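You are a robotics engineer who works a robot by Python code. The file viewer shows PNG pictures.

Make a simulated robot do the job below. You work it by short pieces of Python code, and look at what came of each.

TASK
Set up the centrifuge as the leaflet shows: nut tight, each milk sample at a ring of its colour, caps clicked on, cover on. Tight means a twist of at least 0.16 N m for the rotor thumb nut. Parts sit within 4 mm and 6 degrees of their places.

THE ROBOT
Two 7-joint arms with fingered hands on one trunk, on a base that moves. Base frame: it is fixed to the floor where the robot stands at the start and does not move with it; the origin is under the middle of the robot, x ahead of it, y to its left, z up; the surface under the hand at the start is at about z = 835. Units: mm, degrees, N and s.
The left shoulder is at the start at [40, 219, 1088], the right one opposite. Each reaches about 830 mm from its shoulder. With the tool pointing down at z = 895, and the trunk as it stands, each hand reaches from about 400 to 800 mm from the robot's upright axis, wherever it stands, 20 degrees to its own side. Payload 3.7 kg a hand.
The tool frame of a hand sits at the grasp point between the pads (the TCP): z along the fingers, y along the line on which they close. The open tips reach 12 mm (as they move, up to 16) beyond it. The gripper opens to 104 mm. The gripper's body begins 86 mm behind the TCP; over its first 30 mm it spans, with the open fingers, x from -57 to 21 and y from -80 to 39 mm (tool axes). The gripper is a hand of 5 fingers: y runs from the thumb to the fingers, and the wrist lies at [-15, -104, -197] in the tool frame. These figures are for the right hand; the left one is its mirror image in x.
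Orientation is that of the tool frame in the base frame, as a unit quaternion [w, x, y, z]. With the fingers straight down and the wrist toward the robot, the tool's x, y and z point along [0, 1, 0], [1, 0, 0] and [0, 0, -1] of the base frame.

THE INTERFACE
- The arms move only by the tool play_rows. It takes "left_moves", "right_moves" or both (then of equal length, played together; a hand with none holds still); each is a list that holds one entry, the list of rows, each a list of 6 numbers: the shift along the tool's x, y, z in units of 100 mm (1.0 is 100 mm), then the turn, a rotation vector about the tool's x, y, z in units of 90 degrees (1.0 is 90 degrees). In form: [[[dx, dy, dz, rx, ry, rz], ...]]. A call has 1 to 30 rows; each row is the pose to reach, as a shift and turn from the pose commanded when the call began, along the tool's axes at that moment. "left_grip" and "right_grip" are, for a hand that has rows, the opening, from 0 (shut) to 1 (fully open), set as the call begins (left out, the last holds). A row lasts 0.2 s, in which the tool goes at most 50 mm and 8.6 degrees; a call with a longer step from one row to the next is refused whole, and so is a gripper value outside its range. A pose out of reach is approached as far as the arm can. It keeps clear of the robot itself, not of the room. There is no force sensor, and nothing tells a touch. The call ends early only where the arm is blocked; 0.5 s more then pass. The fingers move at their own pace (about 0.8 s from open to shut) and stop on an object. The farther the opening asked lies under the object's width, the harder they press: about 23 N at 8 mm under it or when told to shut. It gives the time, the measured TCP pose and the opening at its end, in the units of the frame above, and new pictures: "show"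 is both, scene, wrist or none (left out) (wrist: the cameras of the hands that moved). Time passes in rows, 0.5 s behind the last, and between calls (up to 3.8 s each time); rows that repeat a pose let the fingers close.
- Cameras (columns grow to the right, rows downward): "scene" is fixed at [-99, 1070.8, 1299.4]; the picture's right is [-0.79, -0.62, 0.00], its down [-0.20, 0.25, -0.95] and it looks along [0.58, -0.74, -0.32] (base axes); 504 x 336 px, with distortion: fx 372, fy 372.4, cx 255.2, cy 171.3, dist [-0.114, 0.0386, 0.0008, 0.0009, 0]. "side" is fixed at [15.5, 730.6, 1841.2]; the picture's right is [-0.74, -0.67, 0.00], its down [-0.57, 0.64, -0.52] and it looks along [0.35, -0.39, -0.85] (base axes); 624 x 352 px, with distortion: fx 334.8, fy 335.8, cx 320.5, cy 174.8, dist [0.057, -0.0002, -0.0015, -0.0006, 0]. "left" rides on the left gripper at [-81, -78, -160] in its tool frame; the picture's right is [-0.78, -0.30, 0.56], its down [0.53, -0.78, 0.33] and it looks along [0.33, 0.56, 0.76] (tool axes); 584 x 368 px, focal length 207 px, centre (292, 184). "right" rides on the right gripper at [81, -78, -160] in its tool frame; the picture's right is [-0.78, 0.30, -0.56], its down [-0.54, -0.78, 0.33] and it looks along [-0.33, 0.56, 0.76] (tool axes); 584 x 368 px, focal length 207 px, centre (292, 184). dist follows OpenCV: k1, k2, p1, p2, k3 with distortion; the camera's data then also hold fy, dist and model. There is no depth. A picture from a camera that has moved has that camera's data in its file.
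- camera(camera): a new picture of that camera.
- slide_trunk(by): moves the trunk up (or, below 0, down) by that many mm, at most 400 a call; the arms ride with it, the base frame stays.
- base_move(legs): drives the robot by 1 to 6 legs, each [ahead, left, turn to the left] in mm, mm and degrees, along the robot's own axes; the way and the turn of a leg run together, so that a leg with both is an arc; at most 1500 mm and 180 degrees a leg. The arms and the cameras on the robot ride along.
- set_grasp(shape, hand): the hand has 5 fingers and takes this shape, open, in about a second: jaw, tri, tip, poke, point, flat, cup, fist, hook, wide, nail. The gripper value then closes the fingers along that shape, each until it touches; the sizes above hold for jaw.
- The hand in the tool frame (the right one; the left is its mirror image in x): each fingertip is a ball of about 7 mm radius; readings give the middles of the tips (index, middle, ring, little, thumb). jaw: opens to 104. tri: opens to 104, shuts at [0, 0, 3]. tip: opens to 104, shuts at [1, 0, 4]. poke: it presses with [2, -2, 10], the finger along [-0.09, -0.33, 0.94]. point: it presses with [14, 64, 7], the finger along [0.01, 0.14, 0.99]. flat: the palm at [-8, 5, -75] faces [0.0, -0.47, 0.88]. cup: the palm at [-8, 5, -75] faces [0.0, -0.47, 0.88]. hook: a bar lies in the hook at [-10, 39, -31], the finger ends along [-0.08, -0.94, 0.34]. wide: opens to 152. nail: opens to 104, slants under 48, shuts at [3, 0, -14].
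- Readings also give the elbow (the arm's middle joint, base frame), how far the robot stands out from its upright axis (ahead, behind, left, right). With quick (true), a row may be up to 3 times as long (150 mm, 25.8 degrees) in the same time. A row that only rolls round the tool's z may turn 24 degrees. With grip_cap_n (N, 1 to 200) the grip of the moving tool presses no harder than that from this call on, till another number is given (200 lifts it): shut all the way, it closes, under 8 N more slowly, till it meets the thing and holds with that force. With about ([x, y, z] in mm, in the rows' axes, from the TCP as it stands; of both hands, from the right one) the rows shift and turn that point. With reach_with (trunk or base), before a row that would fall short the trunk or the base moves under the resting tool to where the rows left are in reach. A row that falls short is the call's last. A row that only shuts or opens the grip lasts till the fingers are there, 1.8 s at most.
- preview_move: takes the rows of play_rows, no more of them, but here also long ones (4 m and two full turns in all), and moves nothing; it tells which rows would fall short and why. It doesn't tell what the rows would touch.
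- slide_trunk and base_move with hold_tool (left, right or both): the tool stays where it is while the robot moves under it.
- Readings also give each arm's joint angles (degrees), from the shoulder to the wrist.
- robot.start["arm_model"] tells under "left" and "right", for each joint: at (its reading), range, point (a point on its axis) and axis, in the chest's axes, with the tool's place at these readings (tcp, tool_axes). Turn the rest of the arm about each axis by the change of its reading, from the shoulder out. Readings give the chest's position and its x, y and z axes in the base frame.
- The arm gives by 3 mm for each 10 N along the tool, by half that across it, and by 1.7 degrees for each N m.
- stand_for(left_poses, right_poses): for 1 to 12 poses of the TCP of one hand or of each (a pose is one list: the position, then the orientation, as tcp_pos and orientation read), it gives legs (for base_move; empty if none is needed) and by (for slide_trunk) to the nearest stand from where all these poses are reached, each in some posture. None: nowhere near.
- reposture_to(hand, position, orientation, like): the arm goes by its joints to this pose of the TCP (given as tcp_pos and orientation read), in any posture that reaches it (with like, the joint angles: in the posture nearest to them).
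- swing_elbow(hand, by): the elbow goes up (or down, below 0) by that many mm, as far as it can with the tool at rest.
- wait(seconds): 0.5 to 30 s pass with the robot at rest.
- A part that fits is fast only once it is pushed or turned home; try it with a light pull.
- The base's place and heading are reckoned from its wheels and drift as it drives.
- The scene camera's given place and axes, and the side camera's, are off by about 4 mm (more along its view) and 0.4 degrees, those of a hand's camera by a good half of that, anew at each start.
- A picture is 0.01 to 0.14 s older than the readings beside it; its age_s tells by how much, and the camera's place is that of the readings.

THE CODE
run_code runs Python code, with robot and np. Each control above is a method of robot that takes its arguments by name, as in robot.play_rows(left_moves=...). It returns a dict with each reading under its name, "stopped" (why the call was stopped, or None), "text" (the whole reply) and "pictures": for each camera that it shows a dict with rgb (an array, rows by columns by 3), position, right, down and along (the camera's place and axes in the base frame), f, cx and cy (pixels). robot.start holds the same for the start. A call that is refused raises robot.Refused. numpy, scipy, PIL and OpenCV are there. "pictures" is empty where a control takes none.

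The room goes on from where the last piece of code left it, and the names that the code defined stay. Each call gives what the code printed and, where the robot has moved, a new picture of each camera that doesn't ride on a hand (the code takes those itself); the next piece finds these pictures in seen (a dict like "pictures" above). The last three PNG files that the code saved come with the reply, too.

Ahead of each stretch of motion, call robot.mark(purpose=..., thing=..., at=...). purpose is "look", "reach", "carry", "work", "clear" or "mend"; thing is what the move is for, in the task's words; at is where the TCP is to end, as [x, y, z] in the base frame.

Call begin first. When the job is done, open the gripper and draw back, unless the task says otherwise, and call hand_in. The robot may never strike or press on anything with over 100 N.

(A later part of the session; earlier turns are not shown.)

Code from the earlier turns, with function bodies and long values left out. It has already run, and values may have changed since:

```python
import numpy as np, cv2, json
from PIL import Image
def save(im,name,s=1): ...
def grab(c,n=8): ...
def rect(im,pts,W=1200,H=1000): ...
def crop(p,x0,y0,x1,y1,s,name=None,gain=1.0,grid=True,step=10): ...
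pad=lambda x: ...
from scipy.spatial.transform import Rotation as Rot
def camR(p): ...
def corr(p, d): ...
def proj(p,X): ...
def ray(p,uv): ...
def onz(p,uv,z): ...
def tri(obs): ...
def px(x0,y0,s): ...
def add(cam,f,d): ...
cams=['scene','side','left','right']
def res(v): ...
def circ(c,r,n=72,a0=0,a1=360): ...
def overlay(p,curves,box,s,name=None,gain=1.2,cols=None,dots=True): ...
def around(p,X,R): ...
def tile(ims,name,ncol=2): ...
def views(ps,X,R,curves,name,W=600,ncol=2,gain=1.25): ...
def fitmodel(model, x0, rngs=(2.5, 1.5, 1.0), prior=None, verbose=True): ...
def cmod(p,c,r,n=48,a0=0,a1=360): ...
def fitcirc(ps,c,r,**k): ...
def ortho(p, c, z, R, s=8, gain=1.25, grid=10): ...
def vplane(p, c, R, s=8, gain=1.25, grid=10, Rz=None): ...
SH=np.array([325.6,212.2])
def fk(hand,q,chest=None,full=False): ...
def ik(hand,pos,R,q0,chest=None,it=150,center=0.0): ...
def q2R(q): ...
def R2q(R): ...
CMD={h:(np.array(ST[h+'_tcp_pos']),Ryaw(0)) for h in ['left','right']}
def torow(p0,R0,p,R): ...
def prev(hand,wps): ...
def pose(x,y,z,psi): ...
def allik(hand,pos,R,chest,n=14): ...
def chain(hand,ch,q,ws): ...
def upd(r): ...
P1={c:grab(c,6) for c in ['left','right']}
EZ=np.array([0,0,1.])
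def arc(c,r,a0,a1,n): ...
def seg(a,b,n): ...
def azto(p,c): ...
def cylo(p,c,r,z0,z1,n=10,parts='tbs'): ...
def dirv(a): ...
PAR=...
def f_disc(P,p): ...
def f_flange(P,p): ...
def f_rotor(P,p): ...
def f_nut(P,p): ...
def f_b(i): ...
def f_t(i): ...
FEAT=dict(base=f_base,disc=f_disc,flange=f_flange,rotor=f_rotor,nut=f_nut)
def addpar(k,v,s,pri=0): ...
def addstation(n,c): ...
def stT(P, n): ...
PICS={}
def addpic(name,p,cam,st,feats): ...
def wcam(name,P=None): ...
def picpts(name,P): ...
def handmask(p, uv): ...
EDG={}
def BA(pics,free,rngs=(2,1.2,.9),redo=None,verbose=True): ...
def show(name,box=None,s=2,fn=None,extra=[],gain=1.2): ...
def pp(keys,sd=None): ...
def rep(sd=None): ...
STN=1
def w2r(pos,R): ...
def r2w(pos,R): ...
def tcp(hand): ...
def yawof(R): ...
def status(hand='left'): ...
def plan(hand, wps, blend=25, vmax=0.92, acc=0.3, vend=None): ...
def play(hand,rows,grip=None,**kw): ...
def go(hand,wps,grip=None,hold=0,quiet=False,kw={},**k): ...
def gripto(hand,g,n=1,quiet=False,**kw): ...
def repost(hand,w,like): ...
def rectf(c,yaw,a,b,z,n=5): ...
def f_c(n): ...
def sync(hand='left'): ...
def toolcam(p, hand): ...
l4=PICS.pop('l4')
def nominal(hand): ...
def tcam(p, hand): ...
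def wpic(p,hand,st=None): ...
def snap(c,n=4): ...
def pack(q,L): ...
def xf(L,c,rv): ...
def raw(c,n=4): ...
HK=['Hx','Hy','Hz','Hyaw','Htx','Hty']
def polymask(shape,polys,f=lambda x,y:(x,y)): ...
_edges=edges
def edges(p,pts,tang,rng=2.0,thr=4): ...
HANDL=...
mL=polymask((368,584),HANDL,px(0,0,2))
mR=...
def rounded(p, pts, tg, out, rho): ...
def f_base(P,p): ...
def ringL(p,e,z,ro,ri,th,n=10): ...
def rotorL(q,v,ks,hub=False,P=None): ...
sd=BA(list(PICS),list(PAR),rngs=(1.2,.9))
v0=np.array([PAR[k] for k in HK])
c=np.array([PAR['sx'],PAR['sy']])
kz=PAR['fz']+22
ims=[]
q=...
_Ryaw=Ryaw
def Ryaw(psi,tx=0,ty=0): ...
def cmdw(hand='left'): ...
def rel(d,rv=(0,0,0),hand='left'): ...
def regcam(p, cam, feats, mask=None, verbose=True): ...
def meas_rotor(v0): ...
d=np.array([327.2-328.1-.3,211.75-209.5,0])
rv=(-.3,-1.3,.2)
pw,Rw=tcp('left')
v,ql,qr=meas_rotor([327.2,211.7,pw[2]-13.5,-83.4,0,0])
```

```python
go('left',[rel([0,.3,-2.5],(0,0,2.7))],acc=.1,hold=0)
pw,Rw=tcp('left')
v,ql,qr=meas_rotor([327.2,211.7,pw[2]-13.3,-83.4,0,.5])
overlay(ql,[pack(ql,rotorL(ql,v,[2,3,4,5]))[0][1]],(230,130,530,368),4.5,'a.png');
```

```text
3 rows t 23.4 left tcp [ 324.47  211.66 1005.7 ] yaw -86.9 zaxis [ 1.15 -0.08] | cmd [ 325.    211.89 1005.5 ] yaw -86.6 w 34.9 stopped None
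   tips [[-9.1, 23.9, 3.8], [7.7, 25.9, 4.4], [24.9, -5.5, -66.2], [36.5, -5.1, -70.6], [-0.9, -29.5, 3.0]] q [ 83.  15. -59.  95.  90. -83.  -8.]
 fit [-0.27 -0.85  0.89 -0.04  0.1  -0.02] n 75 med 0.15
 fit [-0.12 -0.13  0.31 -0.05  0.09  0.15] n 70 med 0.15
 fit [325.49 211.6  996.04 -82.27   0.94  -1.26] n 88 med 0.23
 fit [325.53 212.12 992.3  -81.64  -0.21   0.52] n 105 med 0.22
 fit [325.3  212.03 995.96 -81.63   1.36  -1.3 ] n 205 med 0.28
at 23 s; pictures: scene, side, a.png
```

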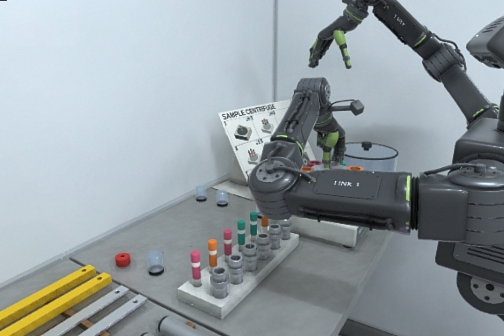

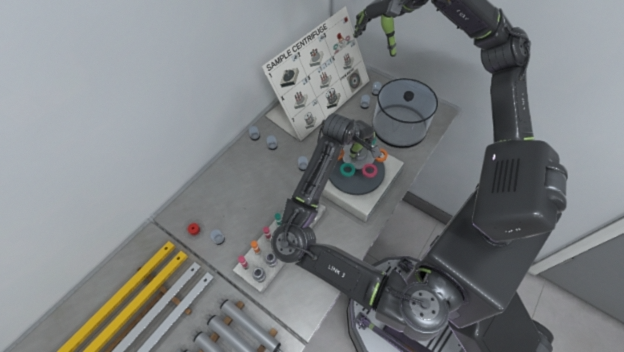

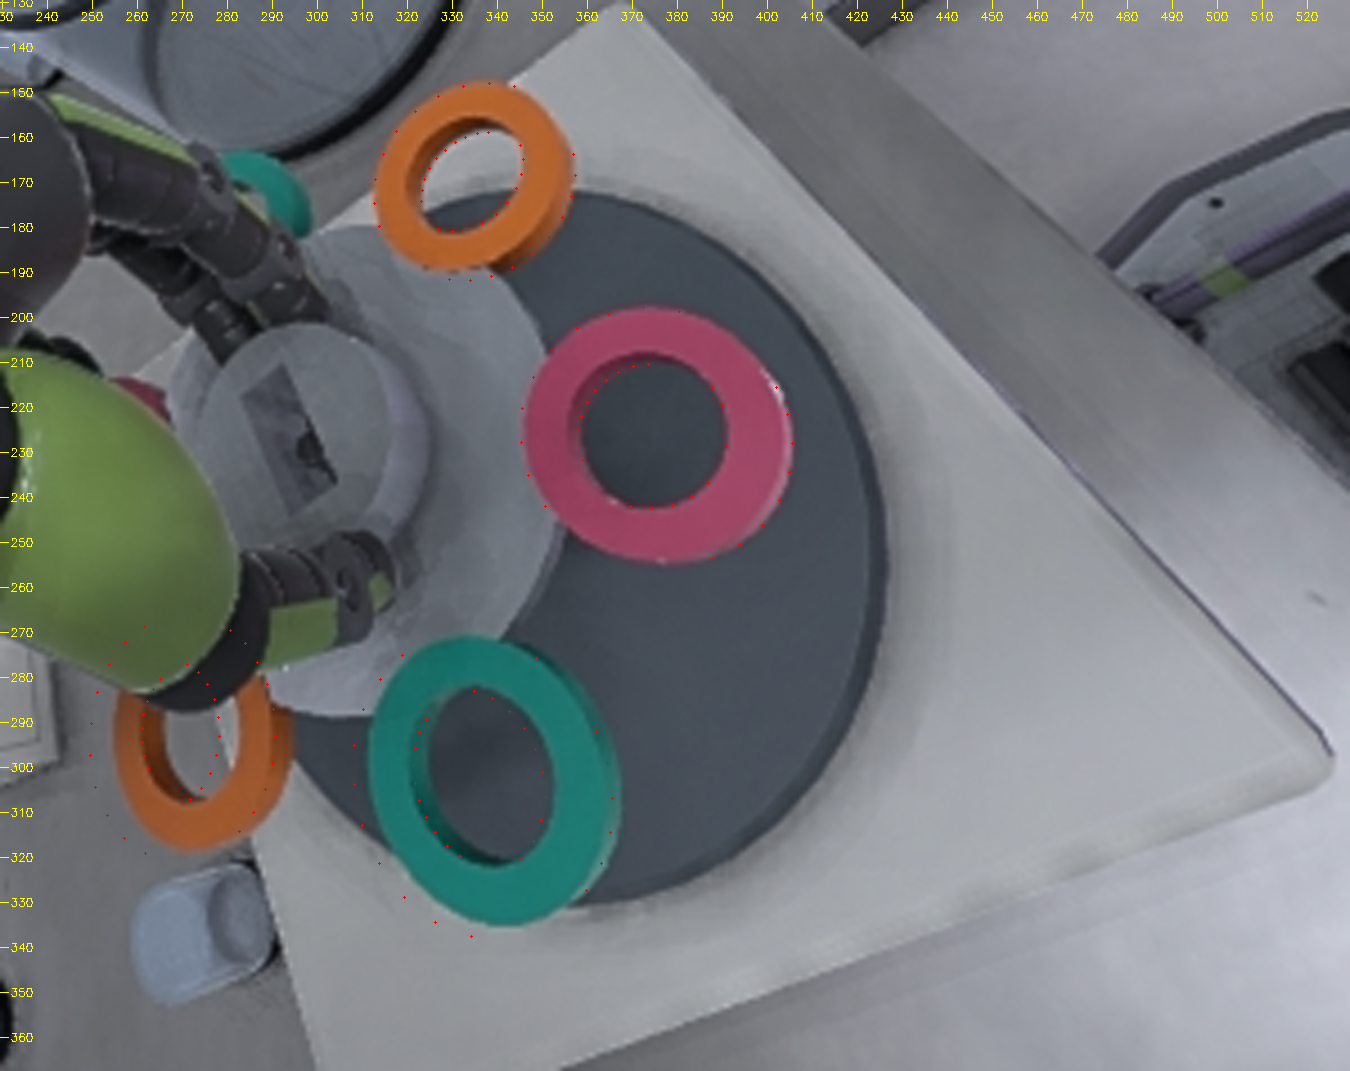

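```python
def meas_rotor(v0s,new=True):
    global ql,qr
    if new:
        ql=regcam(raw('left',5),'left',['base','disc'],mL); qr=regcam(raw('right',3),'right',['base','disc'],mR)
    best=None
    for v0 in v0s:
        a=fitmodel(lambda v:pack(ql,rotorL(ql,v,[2,3,4,5])),v0,rngs=(3,2,1),verbose=False)
        q,pts,tg=pack(ql,rotorL(ql,a,[2,3,4,5]))[0]; e,n,ok=edges(q,pts,tg,1); sc=(np.abs(((proj(q,pts)-e)*n).sum(1))[ok]<.3).sum()
        if best is None or sc>best[0]: best=(sc,a)
    a=best[1]; print('left',best)
    b=fitmodel(lambda v:pack(qr,rotorL(qr,v,[0,1,4,5])),a,rngs=(2,1))
    v=fitmodel(lambda v:pack(ql,rotorL(ql,v,[2,3,4,5]))+pack(qr,rotorL(qr,v,[0,1,4,5])),a,rngs=(1.5,1))
    return v
v=meas_rotor([[325.7,212,992,y,0,.3] for y in(-81,-83,-85)])
print(robot.camera(camera='left')['pictures']['left']['age_s'])
status()
overlay(ql,[pack(ql,rotorL(ql,v,[2,3,4,5]))[0][1]],(230,130,530,368),4.5,'a.png');
```

```text
fit [-0.23 -0.77  0.81 -0.02  0.08 -0.03] n 74 med 0.17
 fit [-0.1  -0.14  0.31 -0.06  0.09  0.15] n 71 med 0.15
left (np.int64(126), array([325.55, 211.75, 992.13, -81.47,  -0.4 ,   0.76]))
 fit [325.51 212.09 991.98 -81.59  -0.38   0.79] n 107 med 0.19
 fit [325.5  211.88 992.31 -81.52  -0.37   0.95] n 248 med 0.19
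0.024
t 23.4 left tcp [ 324.47  211.66 1005.7 ] yaw -86.9 zaxis [ 1.15 -0.08] | cmd [ 325.    211.89 1005.5 ] yaw -86.6 w 34.9 stopped None
   tips [[-9.1, 23.9, 3.8], [7.7, 25.9, 4.4], [24.9, -5.5, -66.2], [36.5, -5.1, -70.6], [-0.9, -29.5, 3.0]] q [ 83.  15. -59.  95.  90. -83.  -8.]
at 23 s; pictures: a.png
```

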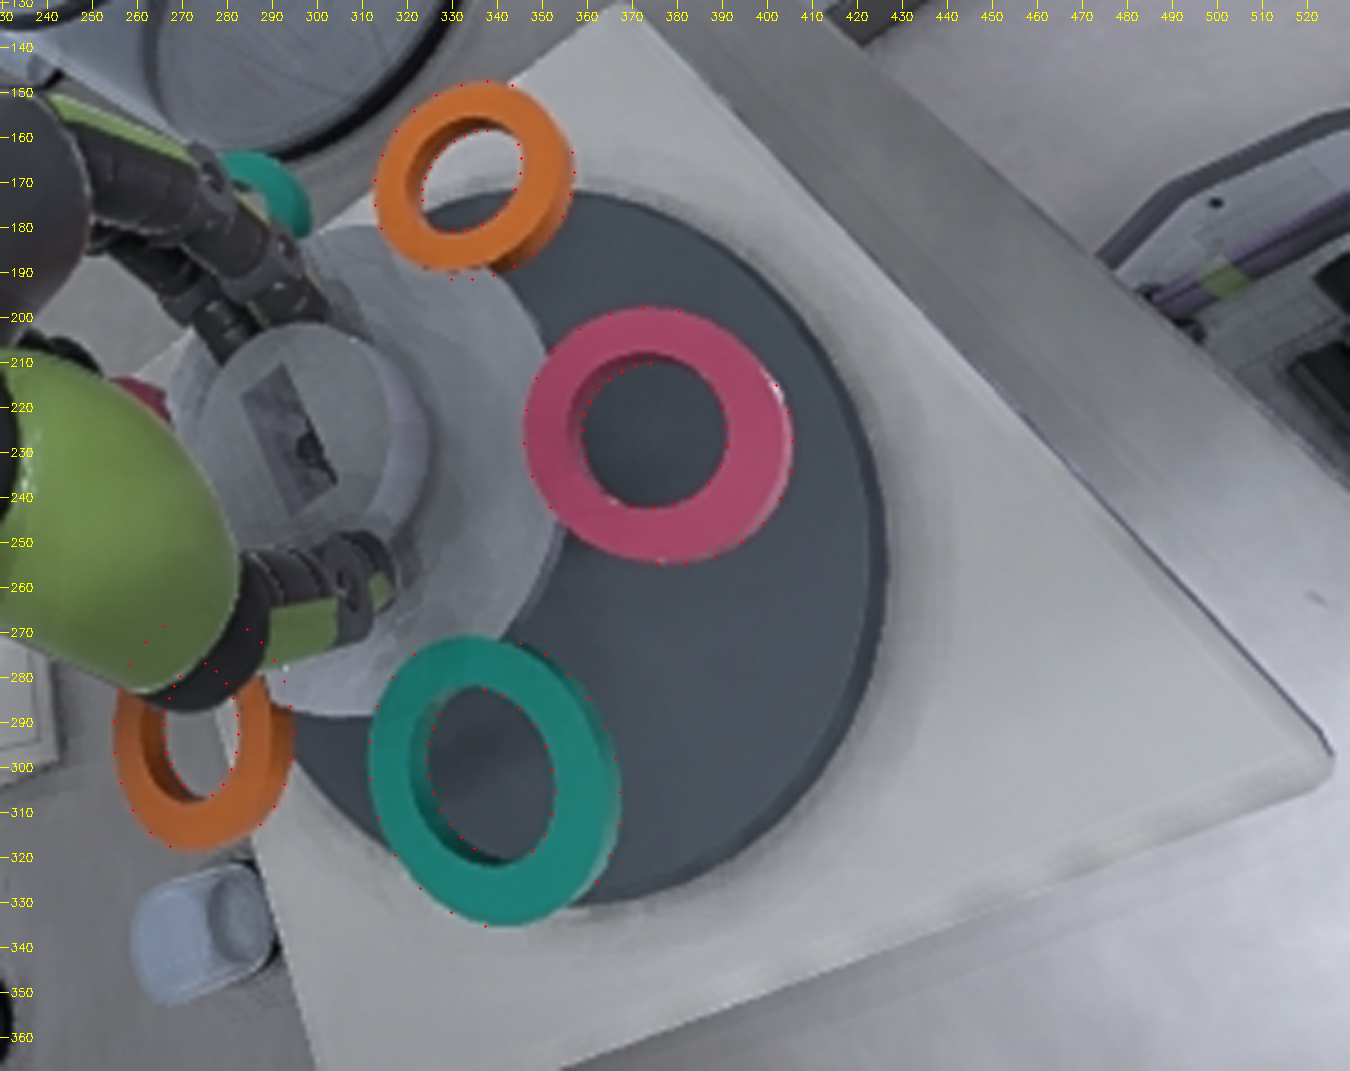

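```python
go('left',[(rel([1.55,-.1,-.7],(0,0,-1.7)),2),(rel([1.55,-.1,-9],(0,0,-1.7)),3)],acc=.1,blend=0)
pw,Rw=tcp('left')
v=meas_rotor([[327,211.7,pw[2]-13.3,y,0,.3] for y in(-81.5,-83.4,-85)])
overlay(ql,[pack(ql,rotorL(ql,v,[2,3,4,5]))[0][1]],(230,130,530,368),4.5,'a.png');
```

```text
8 rows t 25.2 left tcp [325.77 210.86 997.7 ] yaw -88.2 zaxis [ 1.26 -0.21] | cmd [326.55 211.79 996.5 ] yaw -88.3 w 34.9 stopped None
   tips [[-9.1, 23.9, 3.8], [7.7, 25.9, 4.4], [24.9, -5.5, -66.2], [36.5, -5.1, -70.6], [-0.9, -29.5, 3.0]] q [ 82.  15. -59.  95.  90. -82. -11.]
 fit [-7.26 -2.6   1.28 -0.06  1.39 -0.05] n 53 med 0.18
 fit [ 0.15 -0.35 -0.07 -0.06  0.08  0.15] n 70 med 0.14
left (np.int64(124), array([328.78, 211.2 , 985.59, -82.76,   0.44,   1.36]))
 fit [326.85 211.96 984.78 -82.55  -0.5    0.09] n 115 med 0.18
 fit [328.03 211.37 986.64 -82.96   0.79   1.94] n 234 med 0.24
at 25 s; pictures: scene, side, a.png
```

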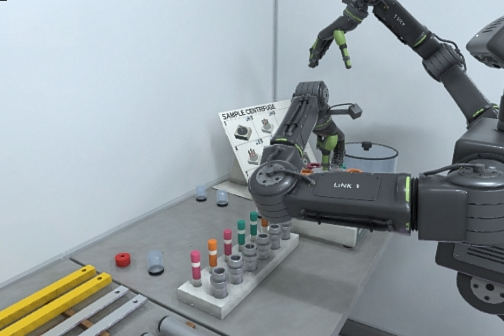

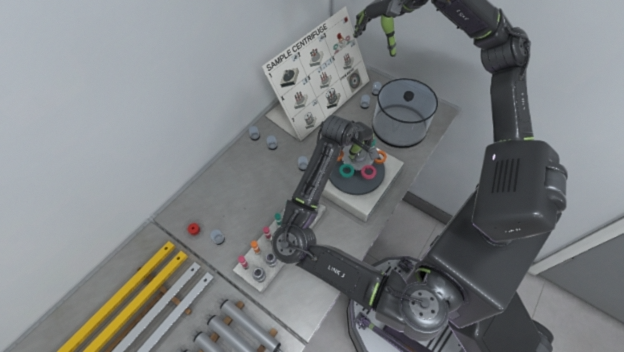

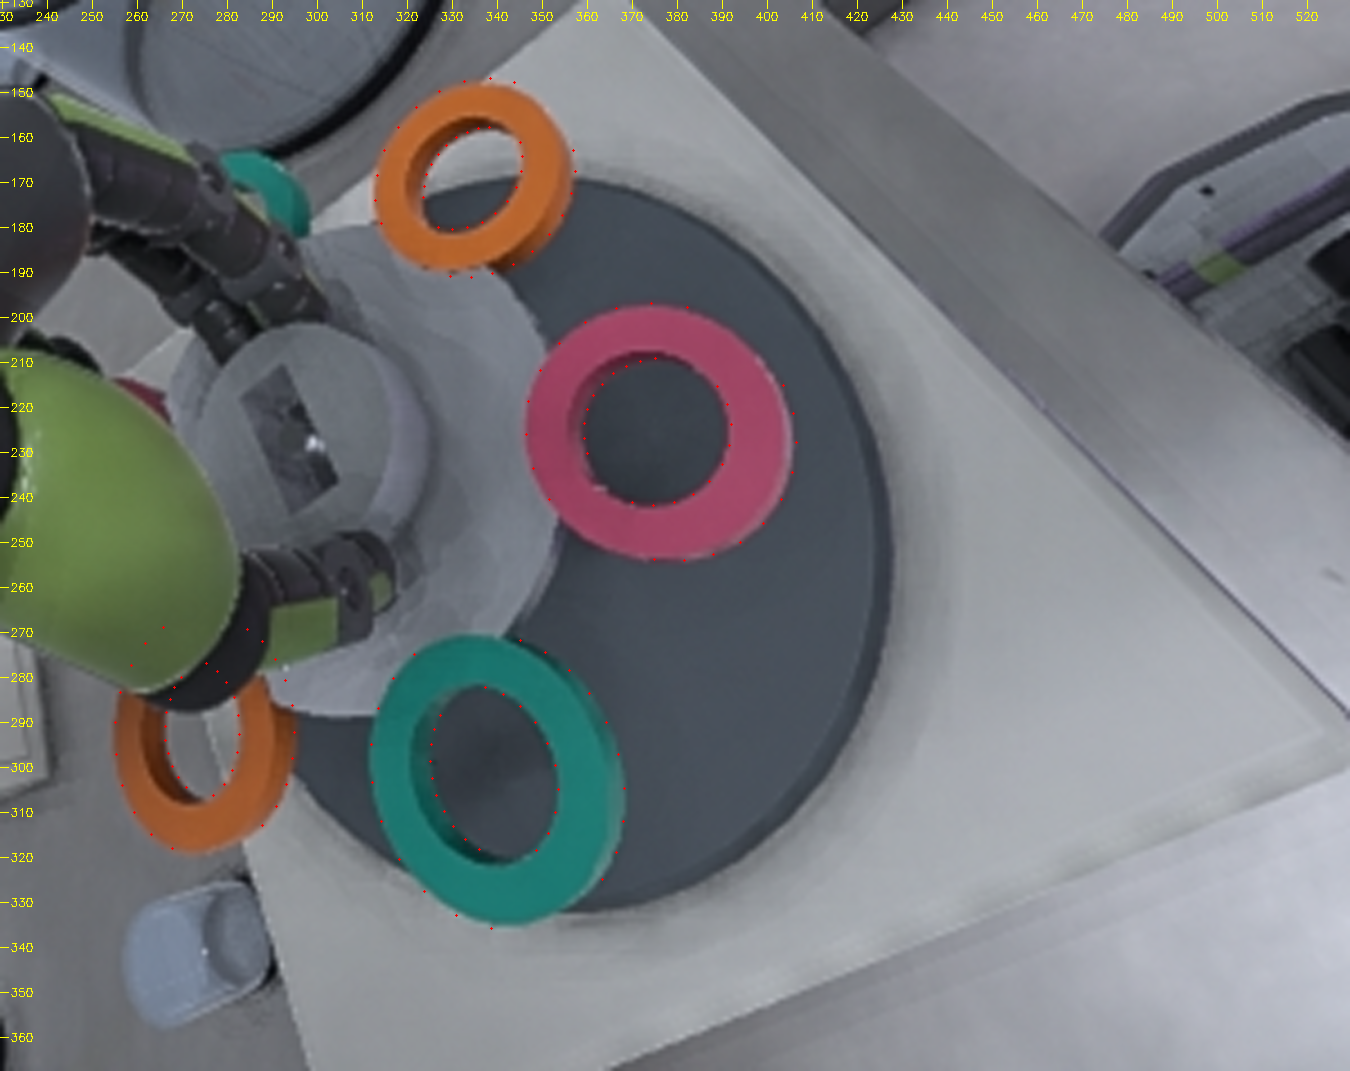

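```python
def regcam(p,cam,feats,mask=None,verbose=True,rngs=(1.2,.8),k=.4):
    q=wpic(p,cam); q['mask']=mask
    def mk(d):
        qq=corr(q,d); qq['position0']=q['position0']; return qq
    d=np.zeros(6); S_=np.array([.5,.5,.5,.12,.12,.12])
    for rg in rngs:
        qq=mk(d); (_,pts,tg),=pack(qq,[x for f in feats for x in FEAT[f](PAR,qq)]); e,n,ok=edges(qq,pts,tg,rg,thr=8)
        for it in range(3):
            f=lambda d:((proj(mk(d),pts)-e)*n).sum(1)[ok]
            r0=f(d); J=np.stack([(f(d+1e-3*np.eye(6)[j])-r0)/1e-3 for j in range(6)],1); w=1/(1+(r0/.3)**2)/.6**2
            d=d-np.linalg.solve(J.T@(J*w[:,None])+np.diag(1/S_**2),J.T@(w*r0)+d/S_**2)
    if verbose: print(' reg',cam,d,len(r0),np.round(np.median(np.abs(r0)),2))
    return mk(d)
go('left',[(rel([.2,0,-8],(0,0,-.4)),4)],acc=.1,blend=0)
pw,Rw=tcp('left')
v=meas_rotor([[327,211.7,pw[2]-13.3,y,0,.3] for y in(-81.5,-83.4,-85)])
overlay(ql,[pack(ql,rotorL(ql,v,[2,3,4,5]))[0][1]],(230,130,530,368),4.5,'a.png');
```

```text
3 rows t 26.6 left tcp [326.97 210.96 988.5 ] yaw -88.8 zaxis [ 1.15 -0.1 ] | cmd [326.75 211.79 988.5 ] yaw -88.7 w 34.9 stopped None
   tips [[-9.1, 23.9, 3.8], [7.7, 25.9, 4.4], [24.9, -5.5, -66.2], [36.5, -5.1, -70.6], [-0.9, -29.5, 3.0]] q [ 81.  15. -60.  95.  90. -82. -12.]
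 reg left [-0.21 -0.33  0.33  0.11 -0.03 -0.02] 44 0.3
 reg right [-0.   -0.13  0.08  0.03  0.04  0.06] 64 0.19
left (np.int64(119), array([326.94, 211.83, 974.69, -82.78,  -0.41,   1.49]))
 fit [327.16 211.55 975.   -82.7   -0.4    1.8 ] n 114 med 0.14
 fit [327.01 211.78 974.54 -82.73  -0.38   1.42] n 253 med 0.12
at 27 s; pictures: scene, side, a.png
```

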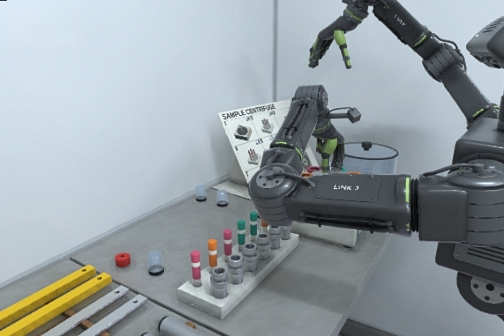

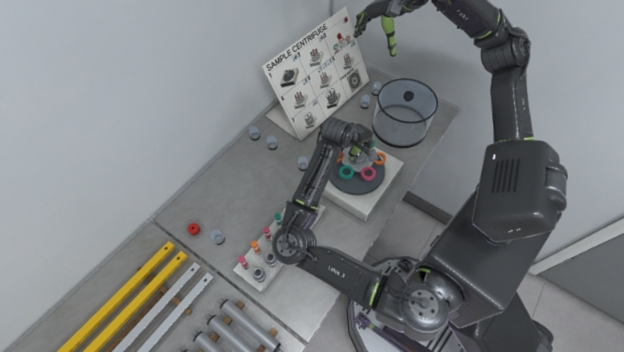

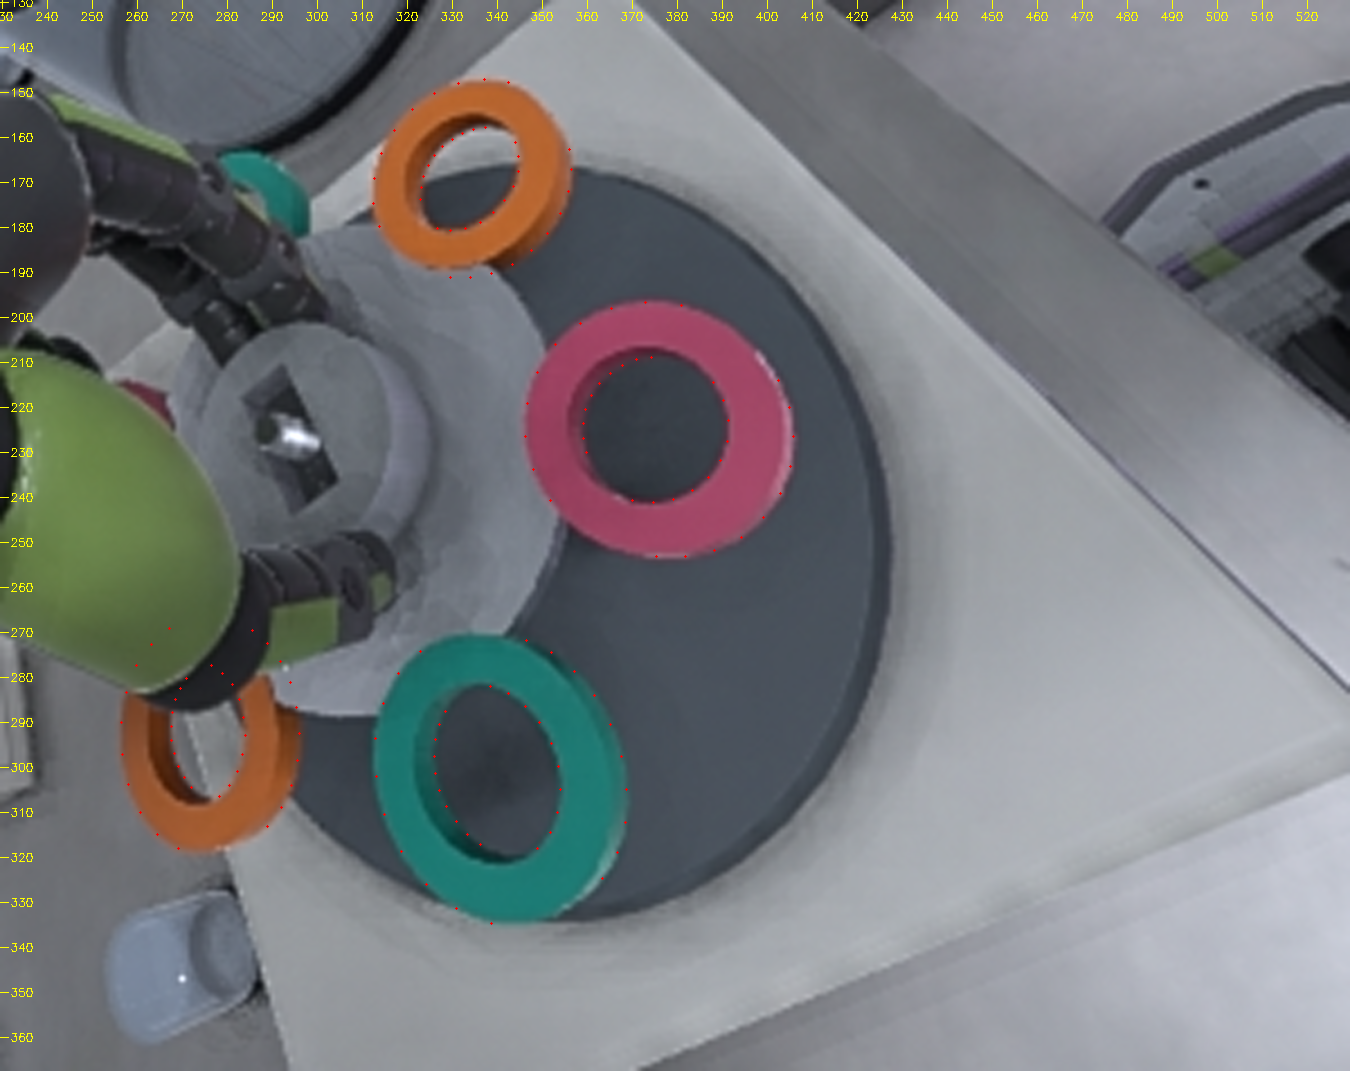

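```python
go('left',[(rel([0,0,-8.5]),4)],acc=.1,blend=0)
pw,Rw=tcp('left')
v=meas_rotor([[327,211.7,pw[2]-13.3,y,0,.3] for y in(-82.5,-83.4)])
overlay(ql,[pack(ql,rotorL(ql,v,[2,3,4,5]))[0][1]],(230,130,530,368),4.5,'a.png');
```

```text
3 rows t 27.4 left tcp [326.27 210.66 984.  ] yaw -88.8 zaxis [ 1.26 -0.22] | cmd [326.75 211.79 980.  ] yaw -88.7 w 34.9 stopped None
   tips [[-8.8, 25.8, 3.7], [7.7, 25.9, 4.4], [24.9, -5.5, -66.2], [36.5, -5.1, -70.6], [-0.9, -29.5, 3.0]] q [ 81.  15. -60.  95.  89. -81. -12.]
 reg left [ 0.08 -0.68  0.14  0.17  0.02 -0.03] 50 0.17
 reg right [-0.02  0.1   0.19 -0.01  0.05 -0.05] 62 0.14
left (np.int64(125), array([327.43, 212.32, 969.79, -82.73,  -0.18,   0.18]))
 fit [327.37 212.39 971.3  -82.77  -0.36   0.64] n 116 med 0.14
 fit [327.26 212.48 970.1  -82.75   0.09   0.55] n 250 med 0.19
at 27 s; pictures: scene, side, a.png
```

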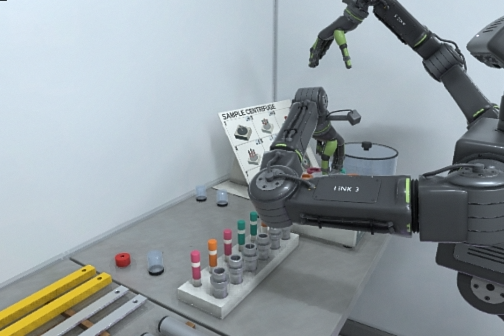

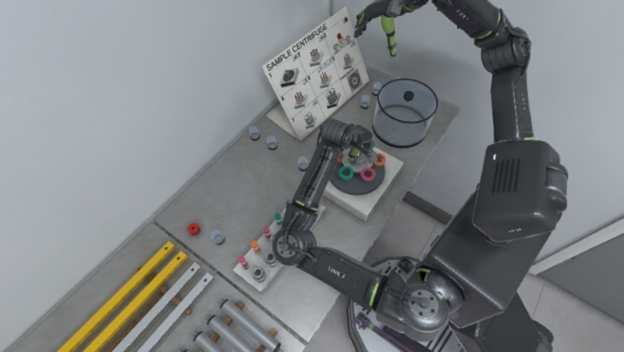

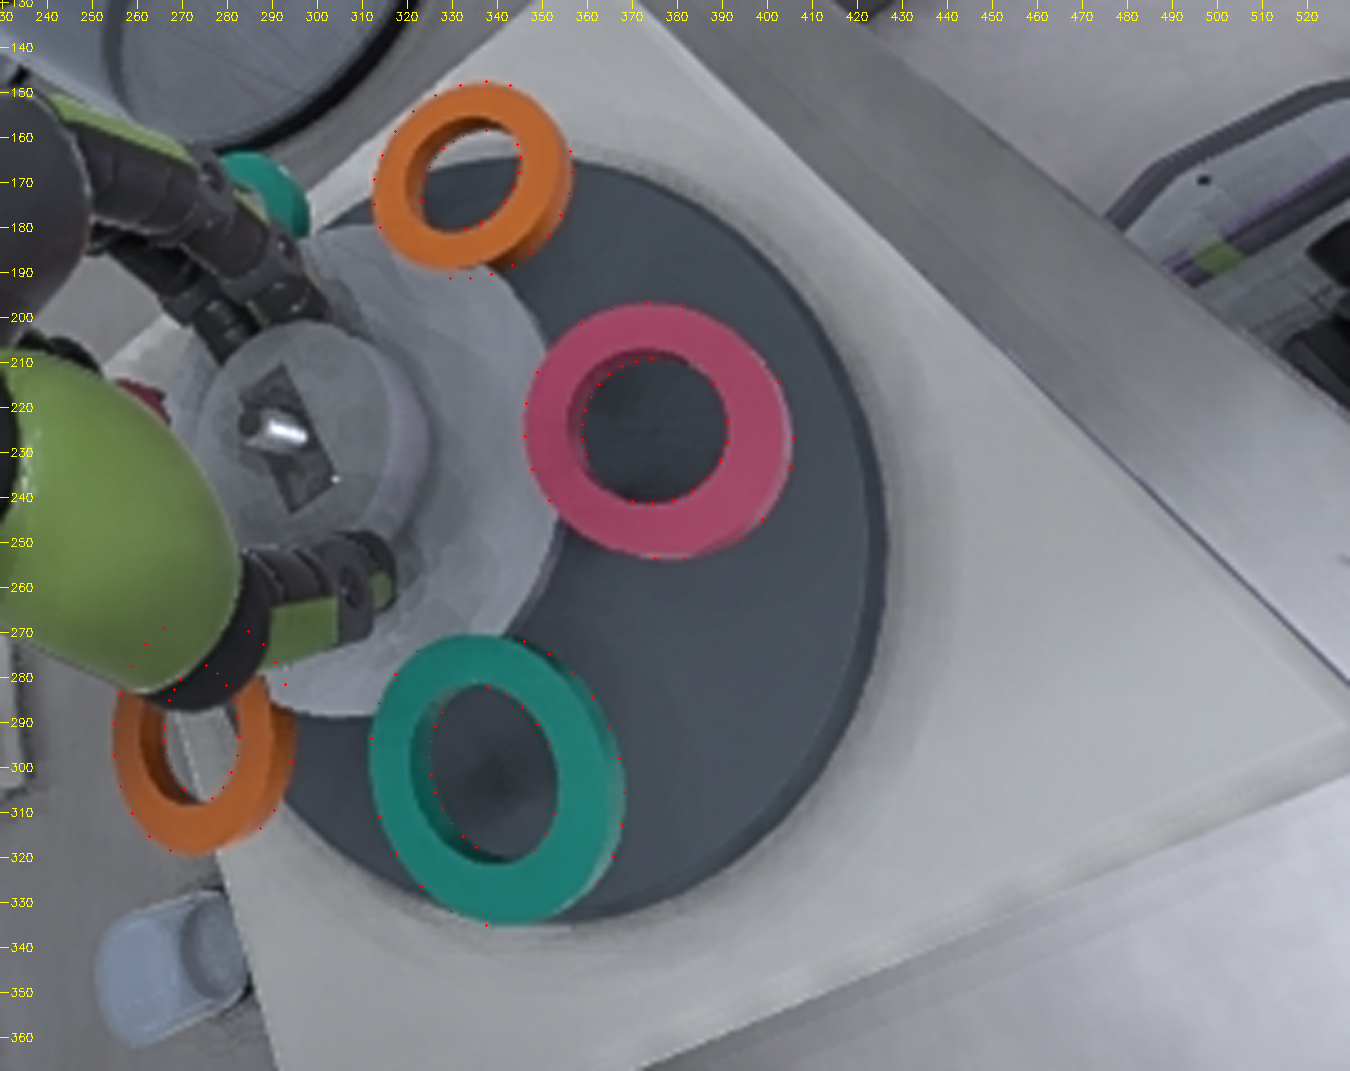

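```python
def go(hand,wps,grip=None,hold=0,quiet=False,kw={},pre=[],**k):
    # pre: list of world offsets played first, one row each (e.g. while the fingers open)
    p0,R0=CMD[hand]; Rs,_=stT(PAR,STN)
    prer=[list(np.r_[R0.T@Rs.T@np.array(d,float)/100,0,0,0]) for d in pre]
    if pre: CMD[hand]=(p0+Rs.T@np.array(pre[-1],float),R0)
    rows,end=plan(hand,wps,**k); CMD[hand]=(p0,R0)
    if pre: rows=(np.array(rows)+prer[-1]).tolist()
    rows=[[float(x) for x in r] for r in prer+rows]; rows+=[rows[-1]]*hold
    assert len(rows)<=30,len(rows)
    r=play(hand,rows,grip,**kw)
    if not quiet: print(len(rows),'rows',end=' '); status(hand)
    return r
NX=np.array([PAR['nx'],PAR['ny']]); print(NX,PAR['nz'])
robot.mark(purpose='reach',thing='rotor thumb nut',at=[*map(float,NX),851.])
c=cmdw()[0]
go('left',[[c[0],c[1],1045,-88.7],[500,540,1020,-5],[*NX,930,20],[*NX,885,20]],grip=.55,pre=[[0,0,2],[0,0,3.5]],blend=[30,80,30],hold=1)
pl=raw('left',5); pl['mask']=PICS['l3']['p']['mask']; pr=raw('right',4)
addpic('l6',pl,'left',1,['nut'])
for k,v_ in dict(Sx=327.2,Sy=212,Sz=970,Syaw=-82.8,Stx=0,Sty=0).items(): addpar(k,v_,5 if k[1]!='t' else .3,v_)
SK=['Sx','Sy','Sz','Syaw','Stx','Sty']
FEAT['seated']=lambda P,p:rotorL(p,np.array([P[k] for k in SK]),range(6),P=P)
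addpic('r6',pr,'right',1,['base','seated']); addpic('sd6',raw('side',3),'side',0,['base','seated'])
show('l6',(230,130,450,320),5,'a.png');show('r6',(0,150,220,368),5,'b.png');show('sd6',(300,100,420,220),8,'c.png');
```

```text
[585.09 693.94] 854.4655297905747
23 rows t 33.0 left tcp [584.3  694.02 885.6 ] yaw 20.1 zaxis [-0.03  0.16] | cmd [585.09 693.94 885.  ] yaw 20.0 w 58.0 stopped None
   tips [[-9.4, 36.2, 2.9], [8.4, 35.9, 3.2], [24.9, -7.5, -56.1], [36.3, -8.4, -62.0], [-0.5, -37.2, 2.6]] q [ 76.  41. -61.  54.  51. -67.  31.]
at 33 s; pictures: scene, side, a.png, b.png, c.png
```

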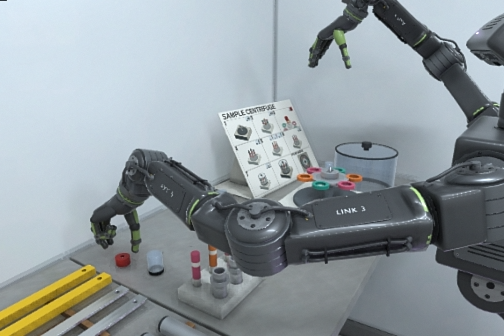

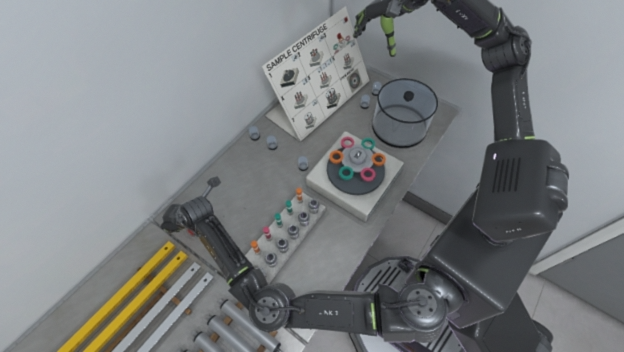

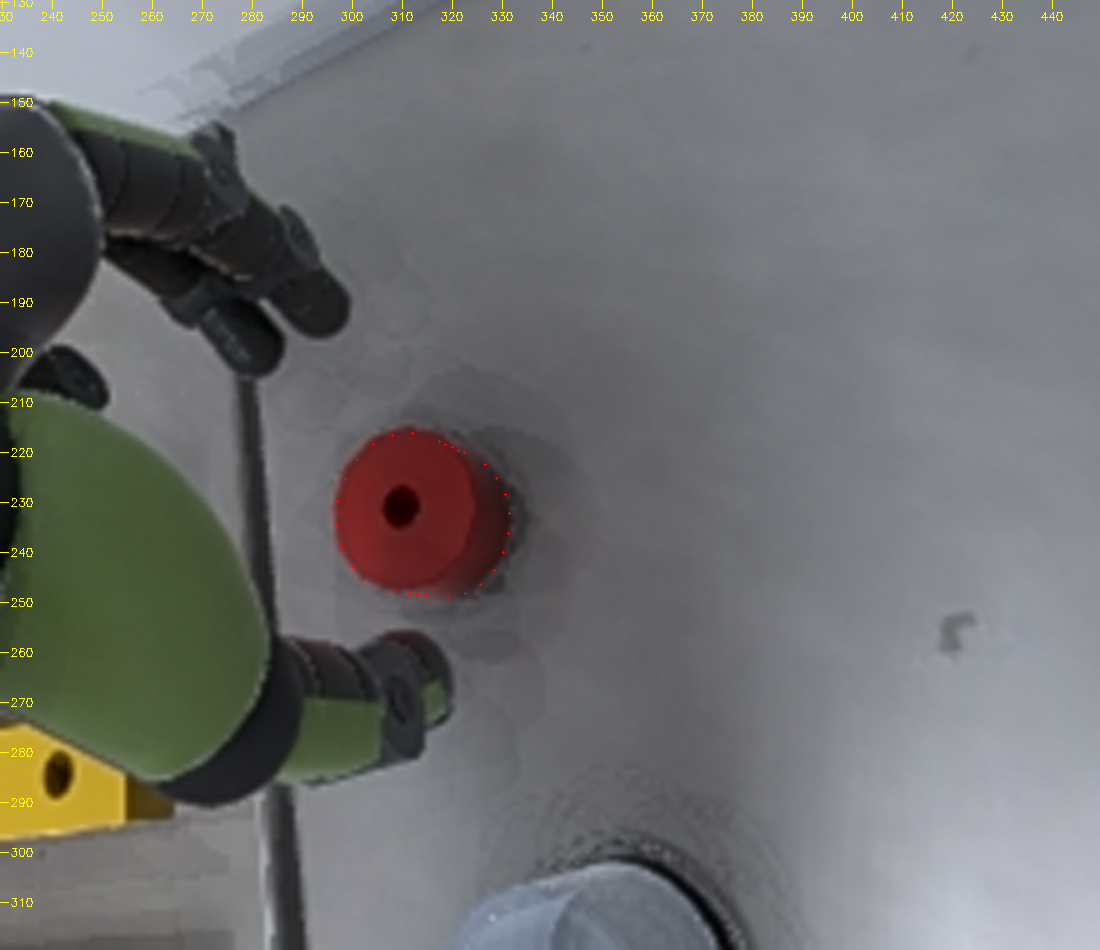

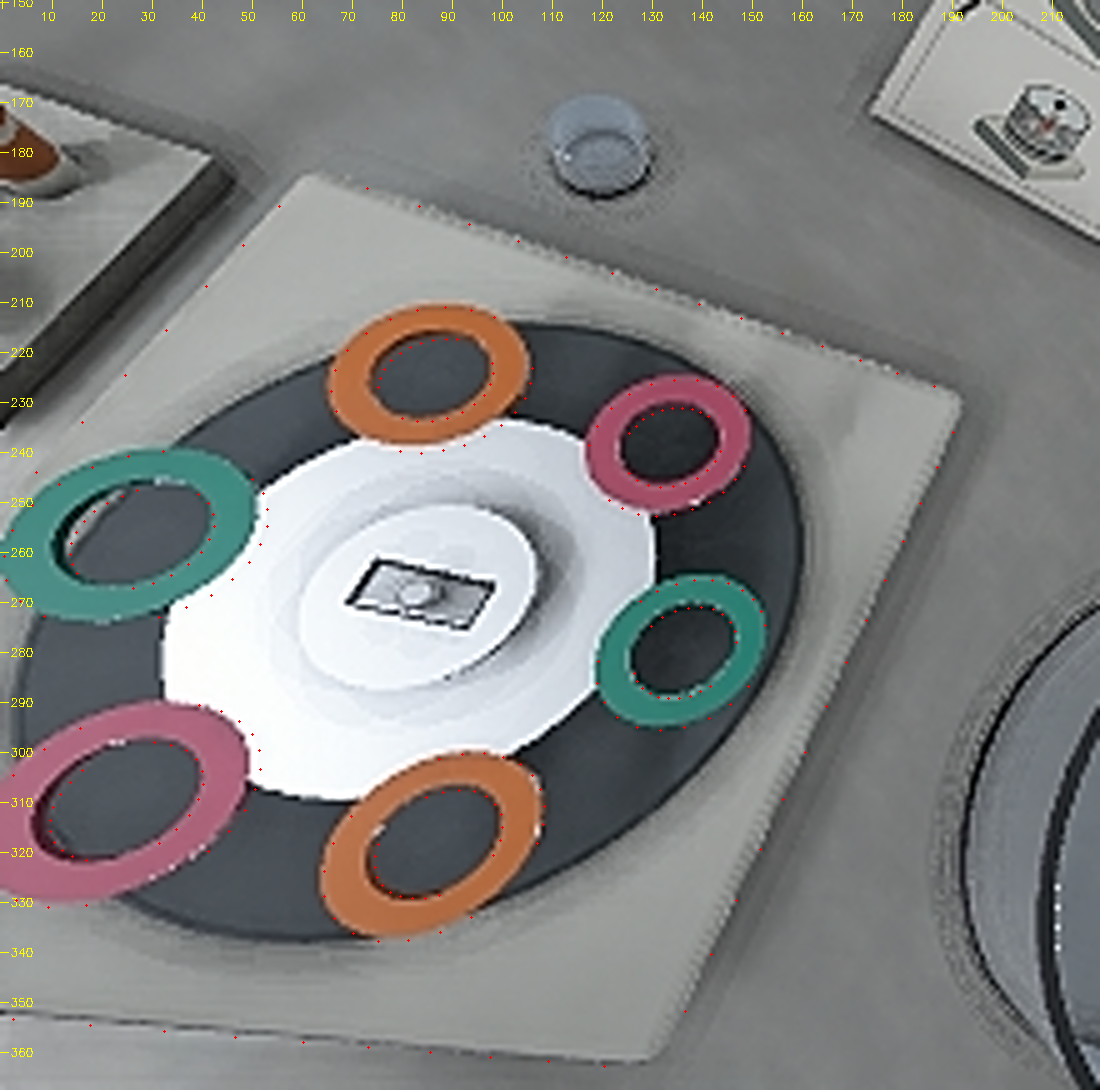

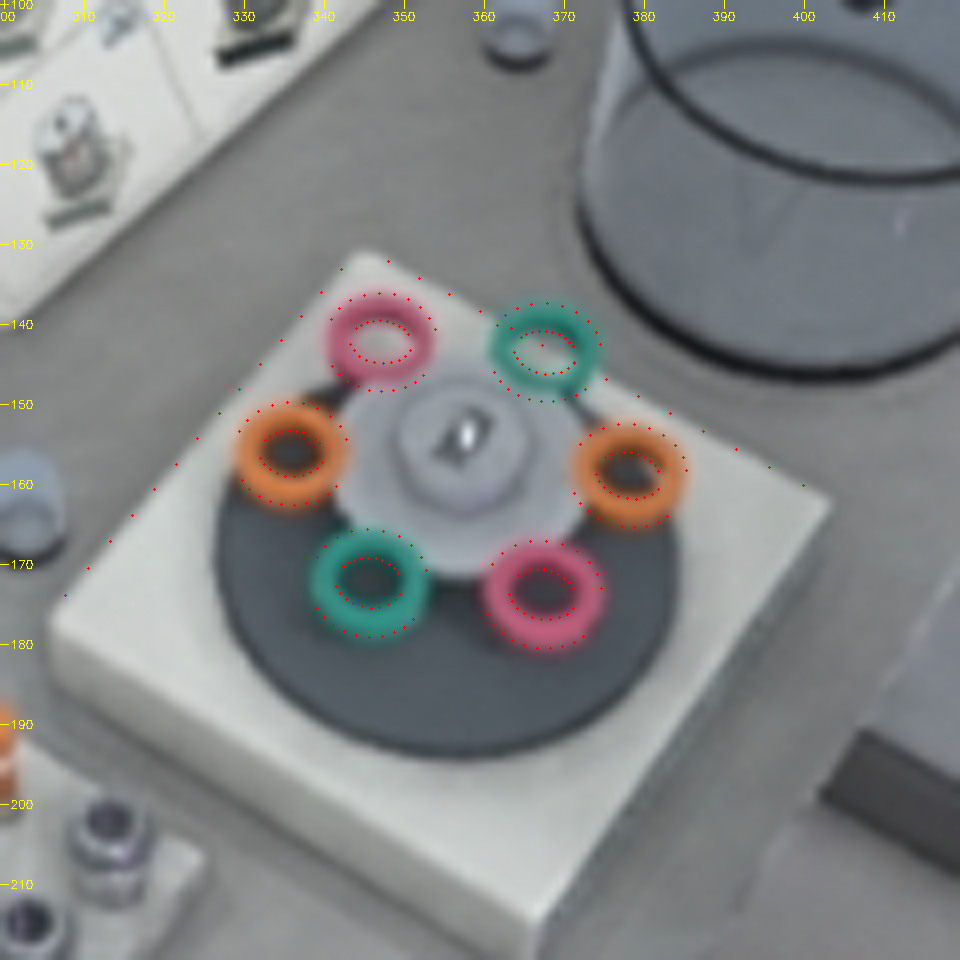

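```python
addpar('nh',4,1,4)
FEAT['nuth']=lambda P,p:[arc([P['nx'],P['ny'],P['nz']],P['nh'],0,360,14)]
PICS['l6']['feats']=['nut','nuth']
for k in ('sx','sy'): pass
BA(['l6','r6','sd6'],SK+['nx','ny']+['r6_%d'%j for j in range(6)],rngs=(1.5,))
sd=BA(list(PICS),list(PAR),rngs=(1.2,.9),redo=['l6','r6','sd6'])
pp('zt sx sy syaw bz dz fz rp ro ri rt rz hz nx ny nz nr nh'.split()+SK,sd)
for c in cams: pp([c+str(j) for j in range(6)],sd)
NX=np.array([PAR['nx'],PAR['ny']])
g=NX+0.5*dirv(20)
go('left',[[*g,PAR['zt']+15,20]],grip=.46,acc=.15)
gripto('left',0.0,1)
ql=snap('left',5); ql['mask']=mL
def nutL(q,v):
    qq=dict(position=q['position']-v[:3]); H=PAR['nz']-PAR['zt']
    return xf([arc([0,0,0],PAR['nh'],0,360,16)]+cylo(qq,[0,0],PAR['nr'],-H,0,20,'tbs'),v[:3],[v[3],v[4],0])
ql['mask']=None
v=fitmodel(lambda v:pack(ql,nutL(ql,v)),[*NX,PAR['nz'],0,0],prior=lambda v:.15*np.r_[(v[2]-PAR['nz'])/.1,v[3:]/.5])
pw,Rw=tcp('left'); inh=Rw.T@(v[:3]-pw); print(inh)
overlay(ql,[pack(ql,nutL(ql,v))[0][1]],(250,170,370,290),9,'a.png',1.6);
```

```text
{'l6': (42, 0.3), 'r6': (242, 0.15), 'sd6': (260, 0.2)}
{'sc0': (390, 0.12), 'sd0': (374, 0.11), 'sd1': (391, 0.1), 'l0': (424, 0.11), 'r0': (298, 0.1), 'l1': (448, 0.11), 'r1': (299, 0.1), 'l2': (157, 0.1), 'l3': (111, 0.1), 'l5': (206, 0.13), 'r5': (171, 0.18), 'sd5': (119, 0.21), 'l6': (42, 0.14), 'r6': (247, 0.12), 'sd6': (232, 0.16)}
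zt 836.48±1.11, sx 327.13±0.79, sy 211.66±0.79, syaw 6.63±0.13, bz 898.15±1.16, dz 905.15±1.24, fz 961.90±1.26, rp 66.08±0.11, ro 21.91±0.07, ri 13.48±0.05, rt 7.09±0.28, rz 843.06±1.11, hz 858.03±1.11, nx 585.14±1.19, ny 693.86±1.06, nz 854.78±1.18, nr 16.18±0.18, nh 4.19±0.19, Sx 327.04±0.82, Sy 212.24±0.83, Sz 970.63±1.17, Syaw -82.63±0.16, Stx 0.19±0.22, Sty 0.22±0.22
scene0 -3.55±1.66, scene1 1.30±1.67, scene2 -0.82±1.51, scene3 0.40±0.09, scene4 -0.03±0.10, scene5 0.05±0.08
side0 -1.87±1.62, side1 1.31±1.68, side2 1.50±1.47, side3 0.13±0.09, side4 0.04±0.08, side5 0.19±0.09
left0 1.33±0.76, left1 -1.94±0.60, left2 0.34±0.88, left3 0.21±0.08, left4 -0.06±0.08, left5 0.00±0.09
right0 -0.62±0.97, right1 0.45±0.85, right2 2.09±1.05, right3 -0.04±0.09, right4 0.08±0.09, right5 0.05±0.10
4 rows t 34.1 left tcp [585.43 694.19 850.4 ] yaw 20.1 zaxis [-0.09  0.07] | cmd [585.61 694.03 851.48] yaw 20.0 w 47.4 stopped None
   tips [[-9.6, 30.6, 3.8], [6.9, 30.7, 2.9], [25.2, -6.9, -54.7], [37.0, -8.0, -61.8], [0.4, -32.0, 3.8]] q [ 75.  41. -65.  52.  53. -63.  32.]
t 35.6 left tcp [585.43 694.29 850.8 ] yaw 20.1 zaxis [-0.03  0.16] | cmd [585.61 694.03 851.48] yaw 20.0 w 26.7 stopped None
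   tips [[-9.6, 19.1, 3.9], [9.1, 17.9, 3.0], [25.4, -7.9, -57.8], [36.1, -8.1, -63.7], [0.8, -22.1, 2.4]] q [ 75.  41. -65.  53.  53. -63.  32.]
 fit [584.84 694.88 857.51   0.4   -2.71] n 71 med 0.29
[ 0.78 -0.35 -6.71]
at 36 s; pictures: scene, side, a.png
```

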